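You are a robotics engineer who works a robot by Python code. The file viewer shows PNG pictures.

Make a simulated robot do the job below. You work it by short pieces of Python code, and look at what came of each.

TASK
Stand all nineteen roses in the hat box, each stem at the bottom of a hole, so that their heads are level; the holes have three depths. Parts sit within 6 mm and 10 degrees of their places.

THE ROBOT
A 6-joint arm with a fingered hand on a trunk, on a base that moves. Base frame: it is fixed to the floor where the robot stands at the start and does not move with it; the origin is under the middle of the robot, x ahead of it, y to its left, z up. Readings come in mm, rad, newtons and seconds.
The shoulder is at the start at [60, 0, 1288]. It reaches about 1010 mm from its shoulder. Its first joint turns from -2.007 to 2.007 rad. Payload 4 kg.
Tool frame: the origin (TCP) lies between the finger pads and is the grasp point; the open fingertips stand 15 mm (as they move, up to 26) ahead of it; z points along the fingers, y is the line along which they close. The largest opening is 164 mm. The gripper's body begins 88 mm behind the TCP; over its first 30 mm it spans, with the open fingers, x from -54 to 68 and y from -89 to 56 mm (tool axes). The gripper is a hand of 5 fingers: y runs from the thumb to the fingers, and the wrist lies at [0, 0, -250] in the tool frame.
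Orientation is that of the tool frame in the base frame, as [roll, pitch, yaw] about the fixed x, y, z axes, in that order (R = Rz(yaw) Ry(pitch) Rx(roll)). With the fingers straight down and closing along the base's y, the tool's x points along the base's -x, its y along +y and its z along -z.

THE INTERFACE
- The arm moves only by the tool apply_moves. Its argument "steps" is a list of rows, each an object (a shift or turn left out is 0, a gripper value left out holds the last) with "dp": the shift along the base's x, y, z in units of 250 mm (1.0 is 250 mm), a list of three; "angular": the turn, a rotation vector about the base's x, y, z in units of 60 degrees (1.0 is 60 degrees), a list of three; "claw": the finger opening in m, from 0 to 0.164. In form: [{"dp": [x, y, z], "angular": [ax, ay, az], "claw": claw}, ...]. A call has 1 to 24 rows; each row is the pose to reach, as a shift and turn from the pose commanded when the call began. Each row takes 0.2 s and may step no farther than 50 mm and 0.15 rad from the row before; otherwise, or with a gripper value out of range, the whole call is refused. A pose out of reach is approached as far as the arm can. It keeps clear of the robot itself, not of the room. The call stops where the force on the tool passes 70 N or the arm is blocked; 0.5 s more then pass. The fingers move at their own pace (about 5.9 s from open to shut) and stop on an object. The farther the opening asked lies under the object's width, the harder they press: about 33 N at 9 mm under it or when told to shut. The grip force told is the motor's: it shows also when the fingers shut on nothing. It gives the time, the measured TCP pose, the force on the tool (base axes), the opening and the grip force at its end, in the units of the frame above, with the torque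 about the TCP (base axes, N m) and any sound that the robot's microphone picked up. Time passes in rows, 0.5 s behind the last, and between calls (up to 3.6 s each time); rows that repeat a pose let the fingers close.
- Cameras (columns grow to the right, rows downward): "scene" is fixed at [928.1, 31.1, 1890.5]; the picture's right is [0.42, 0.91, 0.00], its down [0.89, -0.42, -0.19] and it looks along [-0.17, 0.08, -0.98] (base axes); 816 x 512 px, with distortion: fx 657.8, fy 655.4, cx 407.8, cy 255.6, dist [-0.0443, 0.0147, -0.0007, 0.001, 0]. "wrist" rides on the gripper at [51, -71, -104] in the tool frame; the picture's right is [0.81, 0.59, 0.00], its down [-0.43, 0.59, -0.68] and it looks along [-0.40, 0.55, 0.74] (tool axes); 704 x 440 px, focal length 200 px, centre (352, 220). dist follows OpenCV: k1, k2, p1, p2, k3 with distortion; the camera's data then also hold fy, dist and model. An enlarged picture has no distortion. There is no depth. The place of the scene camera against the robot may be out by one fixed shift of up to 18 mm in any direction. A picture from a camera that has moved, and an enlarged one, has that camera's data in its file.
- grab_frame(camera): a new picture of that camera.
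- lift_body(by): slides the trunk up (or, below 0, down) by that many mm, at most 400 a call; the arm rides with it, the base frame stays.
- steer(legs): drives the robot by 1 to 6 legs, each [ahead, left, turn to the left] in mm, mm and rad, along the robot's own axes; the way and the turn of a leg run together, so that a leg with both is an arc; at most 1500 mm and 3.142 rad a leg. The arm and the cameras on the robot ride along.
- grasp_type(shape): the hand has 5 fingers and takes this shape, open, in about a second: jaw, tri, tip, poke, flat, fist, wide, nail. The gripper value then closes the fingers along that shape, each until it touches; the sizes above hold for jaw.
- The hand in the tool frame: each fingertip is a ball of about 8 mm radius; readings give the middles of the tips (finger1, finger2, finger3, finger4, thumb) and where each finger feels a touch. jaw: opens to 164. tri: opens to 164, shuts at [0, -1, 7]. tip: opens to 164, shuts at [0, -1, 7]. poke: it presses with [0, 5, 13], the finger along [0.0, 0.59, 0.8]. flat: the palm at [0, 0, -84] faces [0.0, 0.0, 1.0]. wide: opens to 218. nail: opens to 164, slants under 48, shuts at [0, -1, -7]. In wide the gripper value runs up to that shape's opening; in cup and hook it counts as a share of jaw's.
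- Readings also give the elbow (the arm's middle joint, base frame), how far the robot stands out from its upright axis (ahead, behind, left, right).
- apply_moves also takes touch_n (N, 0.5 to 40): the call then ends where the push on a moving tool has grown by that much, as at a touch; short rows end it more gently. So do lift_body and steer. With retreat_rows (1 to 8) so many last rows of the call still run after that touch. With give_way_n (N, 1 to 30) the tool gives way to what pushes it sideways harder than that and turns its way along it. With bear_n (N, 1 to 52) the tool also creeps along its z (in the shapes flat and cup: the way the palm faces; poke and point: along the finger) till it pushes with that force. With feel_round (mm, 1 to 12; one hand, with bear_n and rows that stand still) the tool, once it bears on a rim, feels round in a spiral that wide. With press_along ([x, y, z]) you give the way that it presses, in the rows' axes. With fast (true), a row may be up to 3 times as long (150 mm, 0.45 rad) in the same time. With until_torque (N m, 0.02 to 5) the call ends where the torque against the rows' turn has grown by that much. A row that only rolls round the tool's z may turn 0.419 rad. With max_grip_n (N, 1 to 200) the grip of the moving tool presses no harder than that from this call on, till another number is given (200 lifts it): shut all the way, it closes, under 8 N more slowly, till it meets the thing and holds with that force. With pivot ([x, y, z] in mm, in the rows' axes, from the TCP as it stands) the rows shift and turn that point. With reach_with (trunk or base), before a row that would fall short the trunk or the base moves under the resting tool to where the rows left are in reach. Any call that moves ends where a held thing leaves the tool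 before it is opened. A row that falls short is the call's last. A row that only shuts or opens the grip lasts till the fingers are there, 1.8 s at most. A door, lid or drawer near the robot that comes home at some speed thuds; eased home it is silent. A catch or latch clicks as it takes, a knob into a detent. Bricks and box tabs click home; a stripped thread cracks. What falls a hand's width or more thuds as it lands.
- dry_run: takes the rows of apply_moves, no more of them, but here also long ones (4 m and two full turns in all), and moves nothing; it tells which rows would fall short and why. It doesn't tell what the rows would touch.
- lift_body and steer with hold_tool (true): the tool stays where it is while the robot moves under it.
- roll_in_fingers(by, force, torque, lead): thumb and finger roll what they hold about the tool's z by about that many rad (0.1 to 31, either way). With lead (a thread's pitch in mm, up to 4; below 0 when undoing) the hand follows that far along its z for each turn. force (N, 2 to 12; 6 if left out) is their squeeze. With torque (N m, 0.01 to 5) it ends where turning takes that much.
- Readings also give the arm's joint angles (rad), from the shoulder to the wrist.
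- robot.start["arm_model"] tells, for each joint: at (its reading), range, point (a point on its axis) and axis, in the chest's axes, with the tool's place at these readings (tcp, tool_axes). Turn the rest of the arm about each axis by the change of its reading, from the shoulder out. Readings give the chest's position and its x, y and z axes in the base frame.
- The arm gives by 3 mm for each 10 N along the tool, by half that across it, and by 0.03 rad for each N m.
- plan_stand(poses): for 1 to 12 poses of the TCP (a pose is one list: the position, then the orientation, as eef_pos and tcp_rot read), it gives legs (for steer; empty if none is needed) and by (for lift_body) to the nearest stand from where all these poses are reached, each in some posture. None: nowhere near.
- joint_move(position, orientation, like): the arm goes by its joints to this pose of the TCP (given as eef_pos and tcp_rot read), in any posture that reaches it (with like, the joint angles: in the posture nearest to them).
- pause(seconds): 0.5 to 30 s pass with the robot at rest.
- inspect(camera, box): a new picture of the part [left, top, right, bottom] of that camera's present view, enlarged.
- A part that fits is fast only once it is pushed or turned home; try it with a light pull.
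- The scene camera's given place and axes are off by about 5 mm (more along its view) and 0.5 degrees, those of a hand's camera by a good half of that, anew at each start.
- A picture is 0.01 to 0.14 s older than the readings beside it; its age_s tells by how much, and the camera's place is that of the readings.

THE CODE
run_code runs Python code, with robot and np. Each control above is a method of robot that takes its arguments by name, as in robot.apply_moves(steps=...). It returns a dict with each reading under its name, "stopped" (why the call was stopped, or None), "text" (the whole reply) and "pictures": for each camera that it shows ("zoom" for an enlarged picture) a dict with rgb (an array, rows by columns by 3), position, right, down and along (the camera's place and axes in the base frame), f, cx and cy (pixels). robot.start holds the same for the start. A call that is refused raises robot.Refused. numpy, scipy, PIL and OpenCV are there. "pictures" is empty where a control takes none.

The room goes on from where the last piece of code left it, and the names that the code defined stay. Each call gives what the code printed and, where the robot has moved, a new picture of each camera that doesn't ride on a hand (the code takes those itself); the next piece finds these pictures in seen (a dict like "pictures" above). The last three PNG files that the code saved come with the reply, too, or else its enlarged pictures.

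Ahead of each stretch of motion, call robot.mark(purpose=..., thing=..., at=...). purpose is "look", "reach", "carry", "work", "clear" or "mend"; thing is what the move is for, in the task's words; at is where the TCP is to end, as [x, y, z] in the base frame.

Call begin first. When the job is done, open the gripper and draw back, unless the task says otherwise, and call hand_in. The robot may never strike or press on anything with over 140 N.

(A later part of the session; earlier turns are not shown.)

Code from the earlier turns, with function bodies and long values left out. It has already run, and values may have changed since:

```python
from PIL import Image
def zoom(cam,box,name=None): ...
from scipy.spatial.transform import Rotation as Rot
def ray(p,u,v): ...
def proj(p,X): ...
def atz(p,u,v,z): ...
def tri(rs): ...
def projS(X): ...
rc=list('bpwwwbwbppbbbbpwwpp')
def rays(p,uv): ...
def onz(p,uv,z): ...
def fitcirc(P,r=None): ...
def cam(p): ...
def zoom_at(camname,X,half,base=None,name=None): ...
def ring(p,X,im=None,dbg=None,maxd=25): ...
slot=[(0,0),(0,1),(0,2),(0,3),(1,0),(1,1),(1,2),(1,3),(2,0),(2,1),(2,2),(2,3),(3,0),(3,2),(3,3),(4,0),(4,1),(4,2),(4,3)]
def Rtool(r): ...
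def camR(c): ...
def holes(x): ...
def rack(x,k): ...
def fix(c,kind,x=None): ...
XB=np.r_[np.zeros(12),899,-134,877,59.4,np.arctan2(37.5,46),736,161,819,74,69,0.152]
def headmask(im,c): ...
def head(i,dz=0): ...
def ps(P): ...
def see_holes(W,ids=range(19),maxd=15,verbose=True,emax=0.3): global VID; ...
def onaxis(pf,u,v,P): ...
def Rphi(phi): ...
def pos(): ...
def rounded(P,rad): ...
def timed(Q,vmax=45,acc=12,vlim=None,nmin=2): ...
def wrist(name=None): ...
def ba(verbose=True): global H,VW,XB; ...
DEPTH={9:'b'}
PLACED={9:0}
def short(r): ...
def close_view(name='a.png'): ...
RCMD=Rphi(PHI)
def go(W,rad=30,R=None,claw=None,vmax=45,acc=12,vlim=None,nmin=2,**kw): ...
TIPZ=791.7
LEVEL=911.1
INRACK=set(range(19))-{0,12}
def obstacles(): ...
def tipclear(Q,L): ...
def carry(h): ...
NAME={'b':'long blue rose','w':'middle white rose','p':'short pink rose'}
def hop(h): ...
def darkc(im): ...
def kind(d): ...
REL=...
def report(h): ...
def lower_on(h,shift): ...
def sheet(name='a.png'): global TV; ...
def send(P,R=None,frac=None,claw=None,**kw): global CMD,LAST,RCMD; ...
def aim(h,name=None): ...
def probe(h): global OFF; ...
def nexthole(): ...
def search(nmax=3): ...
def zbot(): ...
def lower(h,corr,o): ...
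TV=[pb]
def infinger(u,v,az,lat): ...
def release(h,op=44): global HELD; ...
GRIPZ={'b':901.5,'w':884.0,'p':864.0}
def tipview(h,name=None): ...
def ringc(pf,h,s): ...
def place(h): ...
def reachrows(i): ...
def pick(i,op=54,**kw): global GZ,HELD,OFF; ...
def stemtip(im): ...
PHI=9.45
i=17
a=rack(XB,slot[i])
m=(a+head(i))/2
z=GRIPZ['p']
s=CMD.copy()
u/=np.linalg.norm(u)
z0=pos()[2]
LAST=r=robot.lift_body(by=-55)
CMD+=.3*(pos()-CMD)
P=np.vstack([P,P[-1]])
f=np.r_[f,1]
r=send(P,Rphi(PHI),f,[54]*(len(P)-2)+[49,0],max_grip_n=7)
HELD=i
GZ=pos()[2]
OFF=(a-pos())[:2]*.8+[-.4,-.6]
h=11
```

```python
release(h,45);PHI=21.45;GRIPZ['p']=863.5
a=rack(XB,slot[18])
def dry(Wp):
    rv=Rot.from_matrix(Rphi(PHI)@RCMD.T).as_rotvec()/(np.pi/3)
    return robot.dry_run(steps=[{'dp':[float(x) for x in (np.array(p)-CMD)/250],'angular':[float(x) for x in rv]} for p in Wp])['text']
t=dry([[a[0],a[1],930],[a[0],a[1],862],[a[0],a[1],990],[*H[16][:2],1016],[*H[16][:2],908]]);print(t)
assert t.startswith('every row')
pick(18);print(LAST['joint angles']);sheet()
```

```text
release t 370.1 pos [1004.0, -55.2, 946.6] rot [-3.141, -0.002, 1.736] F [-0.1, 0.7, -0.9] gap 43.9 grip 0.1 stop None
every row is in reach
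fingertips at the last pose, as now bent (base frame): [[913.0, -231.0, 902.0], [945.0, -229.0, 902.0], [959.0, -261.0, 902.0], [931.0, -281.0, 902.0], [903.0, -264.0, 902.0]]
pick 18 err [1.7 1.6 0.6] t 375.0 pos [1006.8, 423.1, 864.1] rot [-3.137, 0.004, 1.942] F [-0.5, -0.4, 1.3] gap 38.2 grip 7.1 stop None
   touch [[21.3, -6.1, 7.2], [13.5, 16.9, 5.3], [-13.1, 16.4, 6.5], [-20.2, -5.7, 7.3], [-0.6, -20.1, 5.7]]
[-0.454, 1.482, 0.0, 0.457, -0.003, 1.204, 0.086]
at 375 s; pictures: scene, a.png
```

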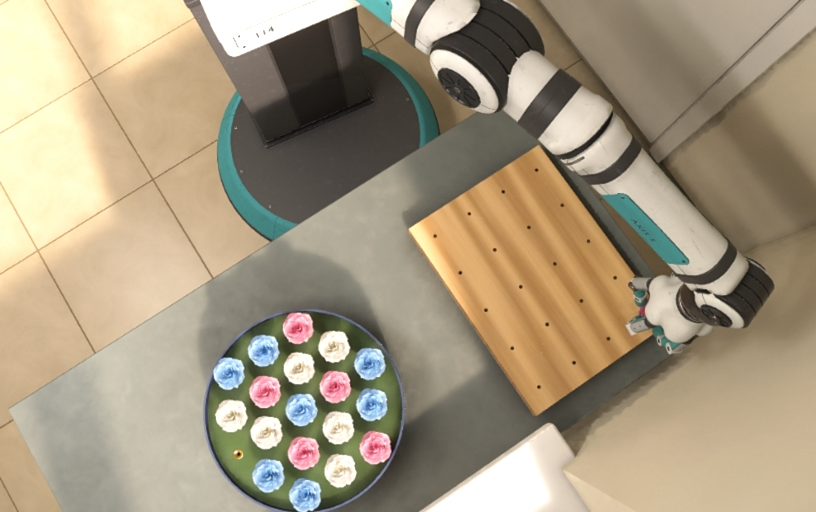

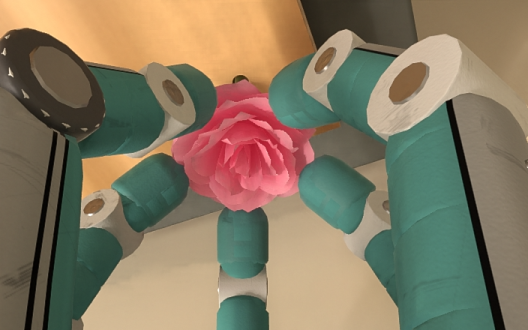

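```python
def carry(h):
    a=CMD.copy();L=GZ-TIPZ;t=H[h][:2]-OFF;zh=H[h][2]+8+L
    robot.mark(purpose='carry',thing=NAME[rc[HELD]]+' to a hole of the hat box',at=[float(t[0]),float(t[1]),LEVEL])
    for zc in np.arange(zh+24,1075,4):
        Q=rounded([a,[a[0],a[1],zc],[*t,zc],[*t,zh]],[zc-a[2]-32,zc-zh])
        if tipclear(Q,L)>12: break
    P,f=timed(Q,vmax=49,acc=13,vlim=lambda s,L:np.where(s<28,16,16+(s-28)*.6));print(len(P))
    r=send(P,Rphi(PHI),f);print('carry z',round(zc),end=' ');short(r);return r
h=16;d=place(h)
```

```text
22
carry z 1020 t 380.5 pos [932.7, -249.1, 947.1] rot [-3.14, 0.001, 1.942] F [0.0, -0.1, -0.2] gap 38.1 grip 7.0 stop None
aim 16 tip [346. 205.] ring 7.7 0.19 hole-pred [-0.1  0.9] tip-tcp [-2.3 -1. ] corr [ 0.2 -2.4]
HOLE 16 above level -0.9 t 383.4 pos [930.6, -252.7, 912.2] rot [3.138, 0.001, 1.943] F [0.4, 0.0, 0.7] gap 38.1 grip 6.6 stop stopped in row 12: the force on the tool chan
at 383 s; pictures: scene, a.png
```

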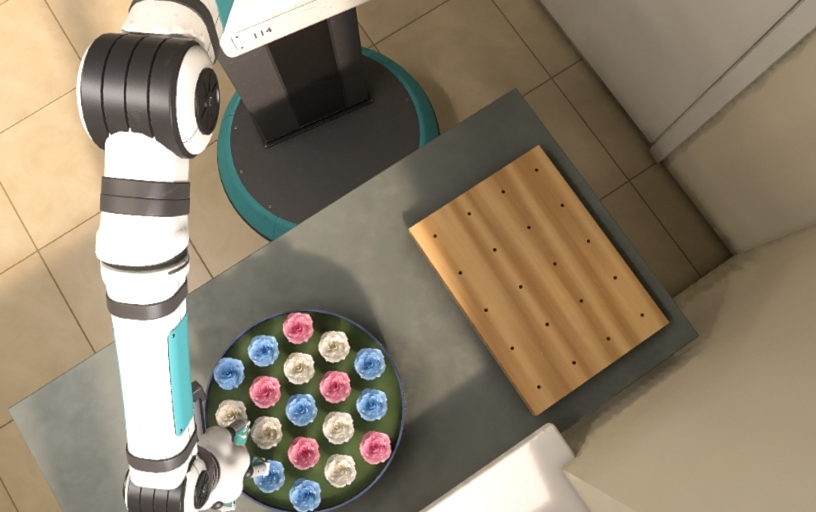

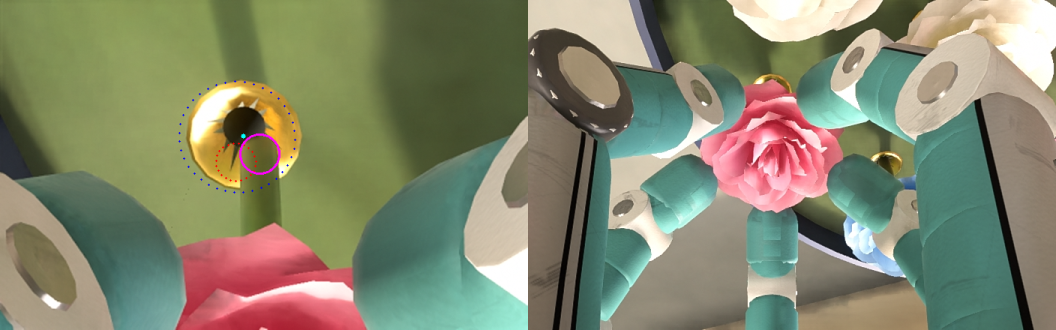

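```python
a=CMD.copy();E=np.array([690.,-250,985])
robot.mark(purpose='clear',thing='last pink rose and the hat box',at=[float(x) for x in E])
P0=np.array([a,a+[0,0,2],a+[0,0,9],a+[0,0,22],a+[0,0,38]])
Q=rounded([P0[-1],[a[0],a[1],985],E],35);s=np.r_[0,np.cumsum(np.linalg.norm(np.diff(Q,axis=0),axis=1))]
w_=np.array([18,20,21,22,22,22,22,22,21,20,18,16,13,10,7,4.]);f=np.cumsum(w_)/w_.sum();P1=np.array([np.interp(f*s[-1],s,Q[:,k]) for k in range(3)]).T
r=send(np.vstack([P0,P1]),Rphi(63),np.r_[np.zeros(5),f],[44]*5+[164]*len(P1));PLACED[h]=HELD;HELD=None;print(r['text'])
W=wrist('a.png');sb=zoom('scene',[190,295,420,512],'b.png')
wb=zoom('wrist',[262,215,442,335]);Image.fromarray(wb['rgb'][::-1,::-1]).resize((1408,880),Image.LANCZOS).save('c.png')
```

```text
time_s: 388.7
eef_pos: [690.0, -250.3, 986.1]
tcp_rot: [3.137, 0.003, 2.667]
ft_force: [-0.2, 0.5, -0.3]
wrist_torque: [0.0, 0.0, -0.03]
finger_gap: 163.6
gripper_force: 0.1
shape: jaw
fingertips: [[84.7, -27.7, 7.4], [53.5, 73.3, 5.8], [-53.4, 72.8, 6.2], [-86.3, -28.2, 7.0], [-0.2, -89.6, 7.4]]
joint angles: [0.771, 0.504, 0.0, 1.943, 0.007, 0.689, -1.873]
elbow: [483.1, -48.1, 1520.9]
joints allow a turn about the tool's z of: [4.887, -1.047]
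trunk travel left (down, up): [-761.0, 229.0]
robot x, y, heading: [275.3, 88.7, -0.004]
stands out: [508.0, 340.0, 311.0, 436.0]
chest position: [274.6, 92.6, 1233.2]
chest axes: [[1.0, 0.0, -0.001], [0.0, 1.0, 0.0005], [0.001, -0.0005, 1.0]]
at 389 s; pictures: scene, a.png, b.png, c.png
```

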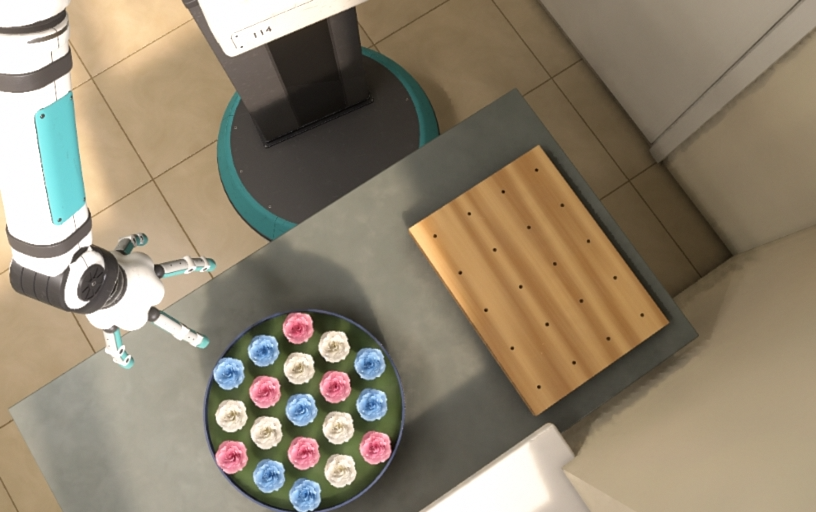

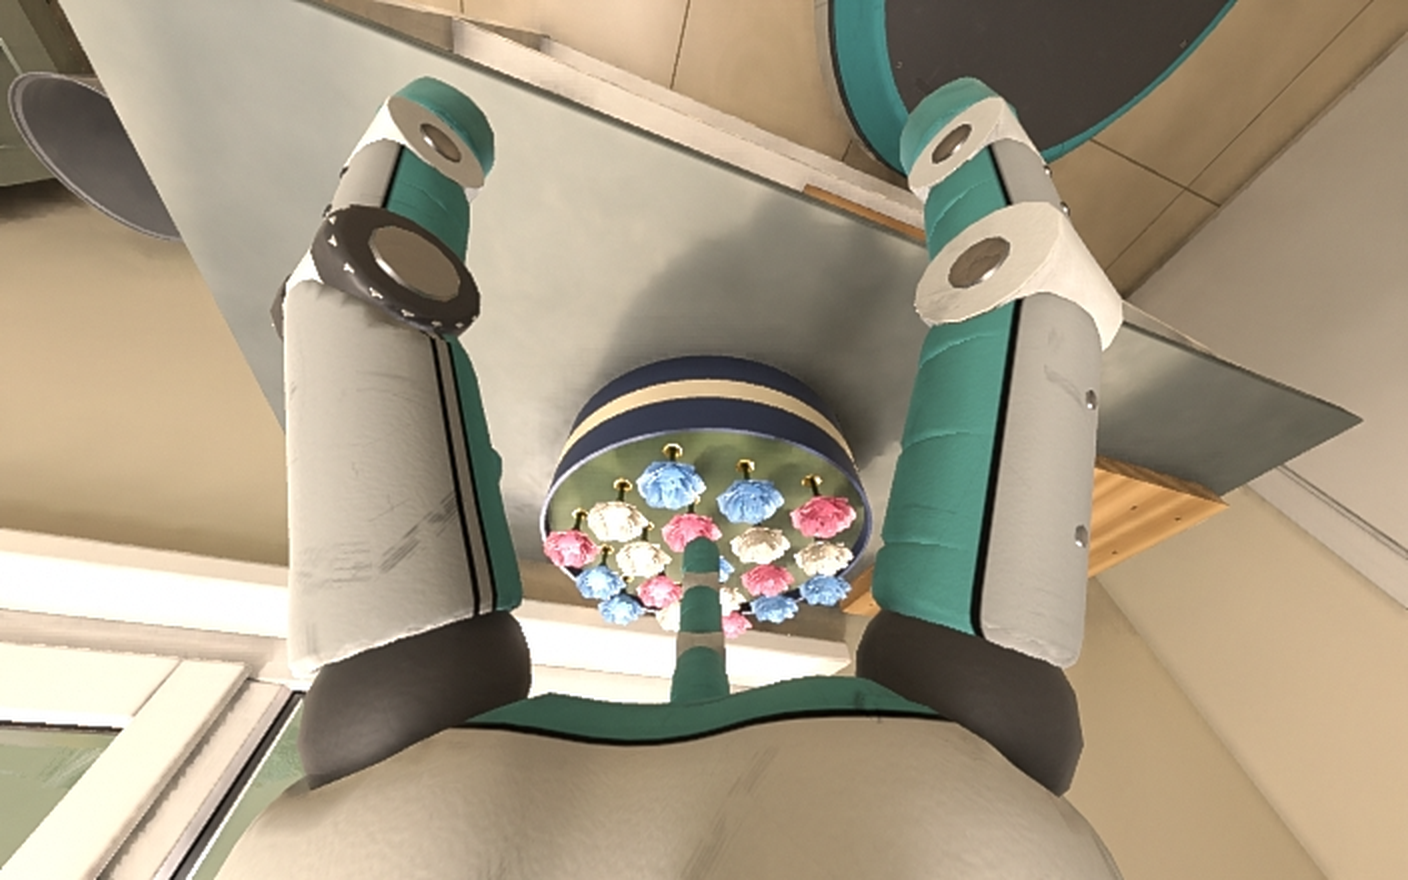

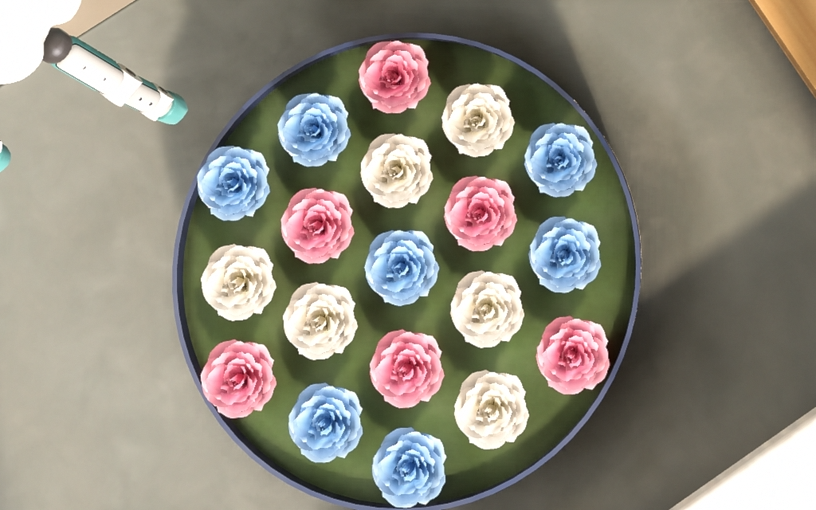

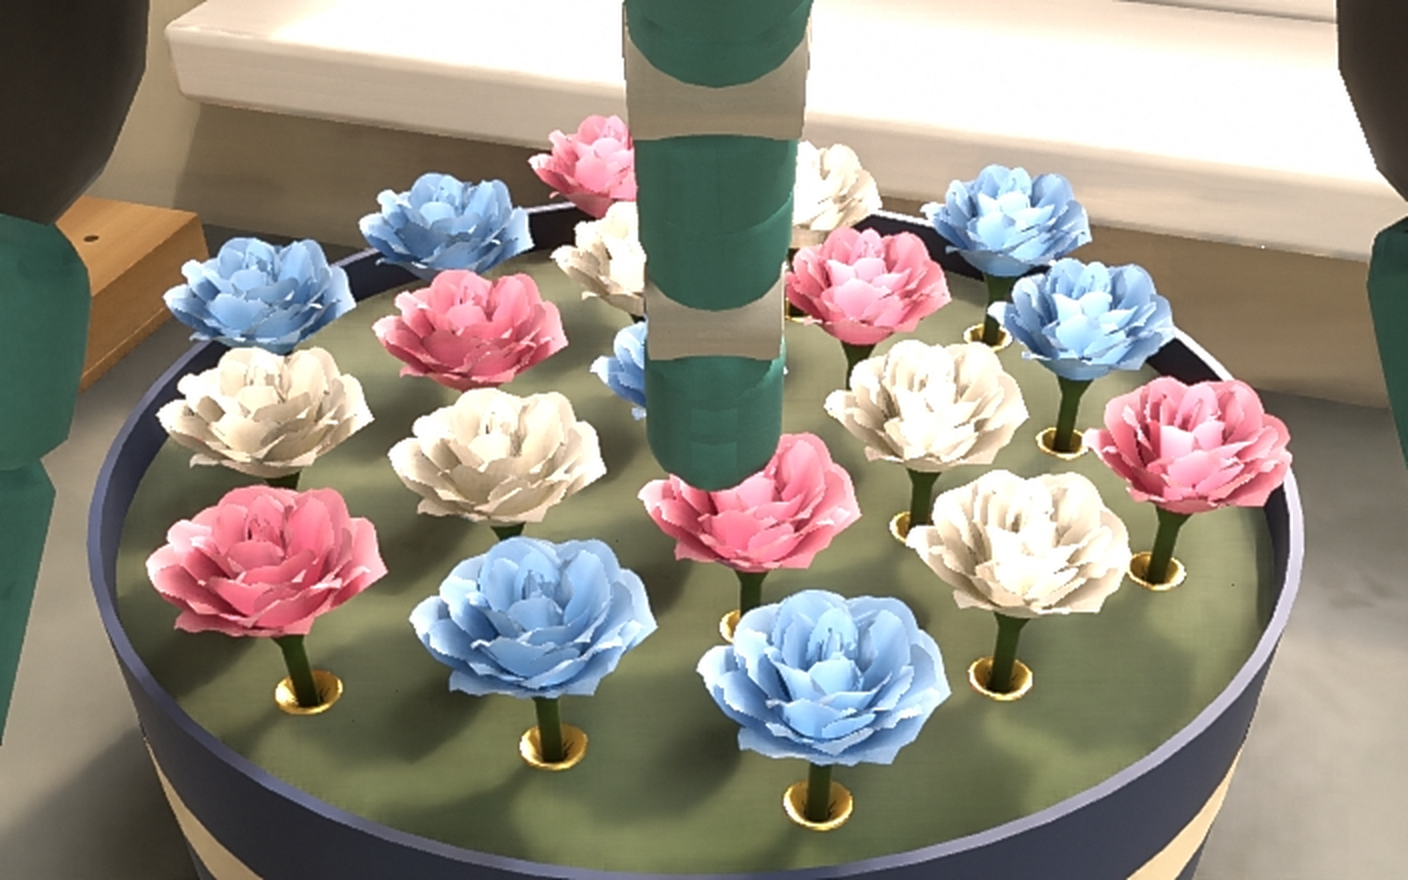

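```python
sc={0:(394.5,77),1:(477.5,120),2:(560,160),3:(314,130),4:(395.5,171),5:(480,214),6:(564.5,254.5),7:(233.5,183.5),8:(317.5,226),9:(401.5,267.5),10:(486.5,309.5),11:(572.5,355.5),12:(238,282.5),13:(320,321),14:(406.5,369),15:(491,410),16:(238.5,378.5),17:(325.5,423),18:(409,467.5)}
# silhouette left, right, top, bottom in the turned wrist picture (None where the finger hides it)
wc={0:(146,388,486,637),1:(157,374,346,478),2:(163,356,237,354),3:(409,657,538,699),4:(387,608,387,524),5:(373,568,269,388),6:(358,535,173,278),7:(696,950,590,766),8:(637,861,432,574),12:(906,1131,470,618),13:(824,1029,339,471),14:(772,951,227,345),16:(1085,1293,376,514),17:(989,1173,259,381),18:(921,1090,165,276),11:(527,690,114,217),15:(716,881,141,247),10:(550,728,202,315)}
pw=fix(wb,'w');ps_=fix(sb,'s');zs=[]
for k in range(19):
    if k in wc:
        l,r_,t,b=wc[k];X,e=tri([ray(ps_,*sc[k]),ray(pw,703.5-(l+r_)/4,439.5-(t+b)/4)]);zs.append(X[2])
        print(k,DEPTH[k],rc[PLACED[k]],'z',round(X[2],1),'off',(X-H[k])[:2],'res',round(e[0],1))
    else: print(k,DEPTH[k],rc[PLACED[k]],'hidden; off',(atz(ps_,*sc[k],903)-H[k])[:2],'left petal z',onaxis(pw,703.5-590/2,439.5-368/2,H[k])[2].round(1),'cf. hole 8',onaxis(pw,703.5-637/2,439.5-497/2,H[8])[2].round(1))
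print(min(zs),max(zs))
```

```text
0 p p z 904.8 off [-0.1  1.5] res 0.2
1 w w z 904.6 off [1.4 1.3] res 0.0
2 b b z 904.9 off [0.6 1.1] res 0.0
3 b b z 904.5 off [-0.6  0.6] res 0.2
4 w w z 905.6 off [-0.8  0. ] res 0.1
5 p p z 905.2 off [0.3 0.1] res 0.0
6 b b z 905.8 off [-0.2  0.3] res 0.4
7 b b z 904.4 off [-0.8  0.1] res 0.3
8 p p z 904.1 off [0.1 0.5] res 0.2
9 b b hidden; off [0.  0.5] left petal z 905.5 cf. hole 8 906.8
10 w w z 904.5 off [-0.3  1.6] res 0.6
11 p p z 905.1 off [1.8 0.9] res 0.1
12 w w z 904.9 off [1.5 1.1] res 0.5
13 w w z 905.0 off [-1.2  0.8] res 0.3
14 p p z 904.4 off [2.2 0.3] res 0.0
15 w w z 904.6 off [0.5 0.6] res 0.3
16 p p z 904.7 off [-0.1 -0.1] res 0.1
17 b b z 904.4 off [0.9 1.3] res 0.3
18 b b z 904.7 off [ 0.7 -0.2] res 0.0
904.1243315300627 905.7886090494849
at 389 s; pictures: none, as the robot has not moved
```

Request:
hand_in()

```text
Handed in.
```

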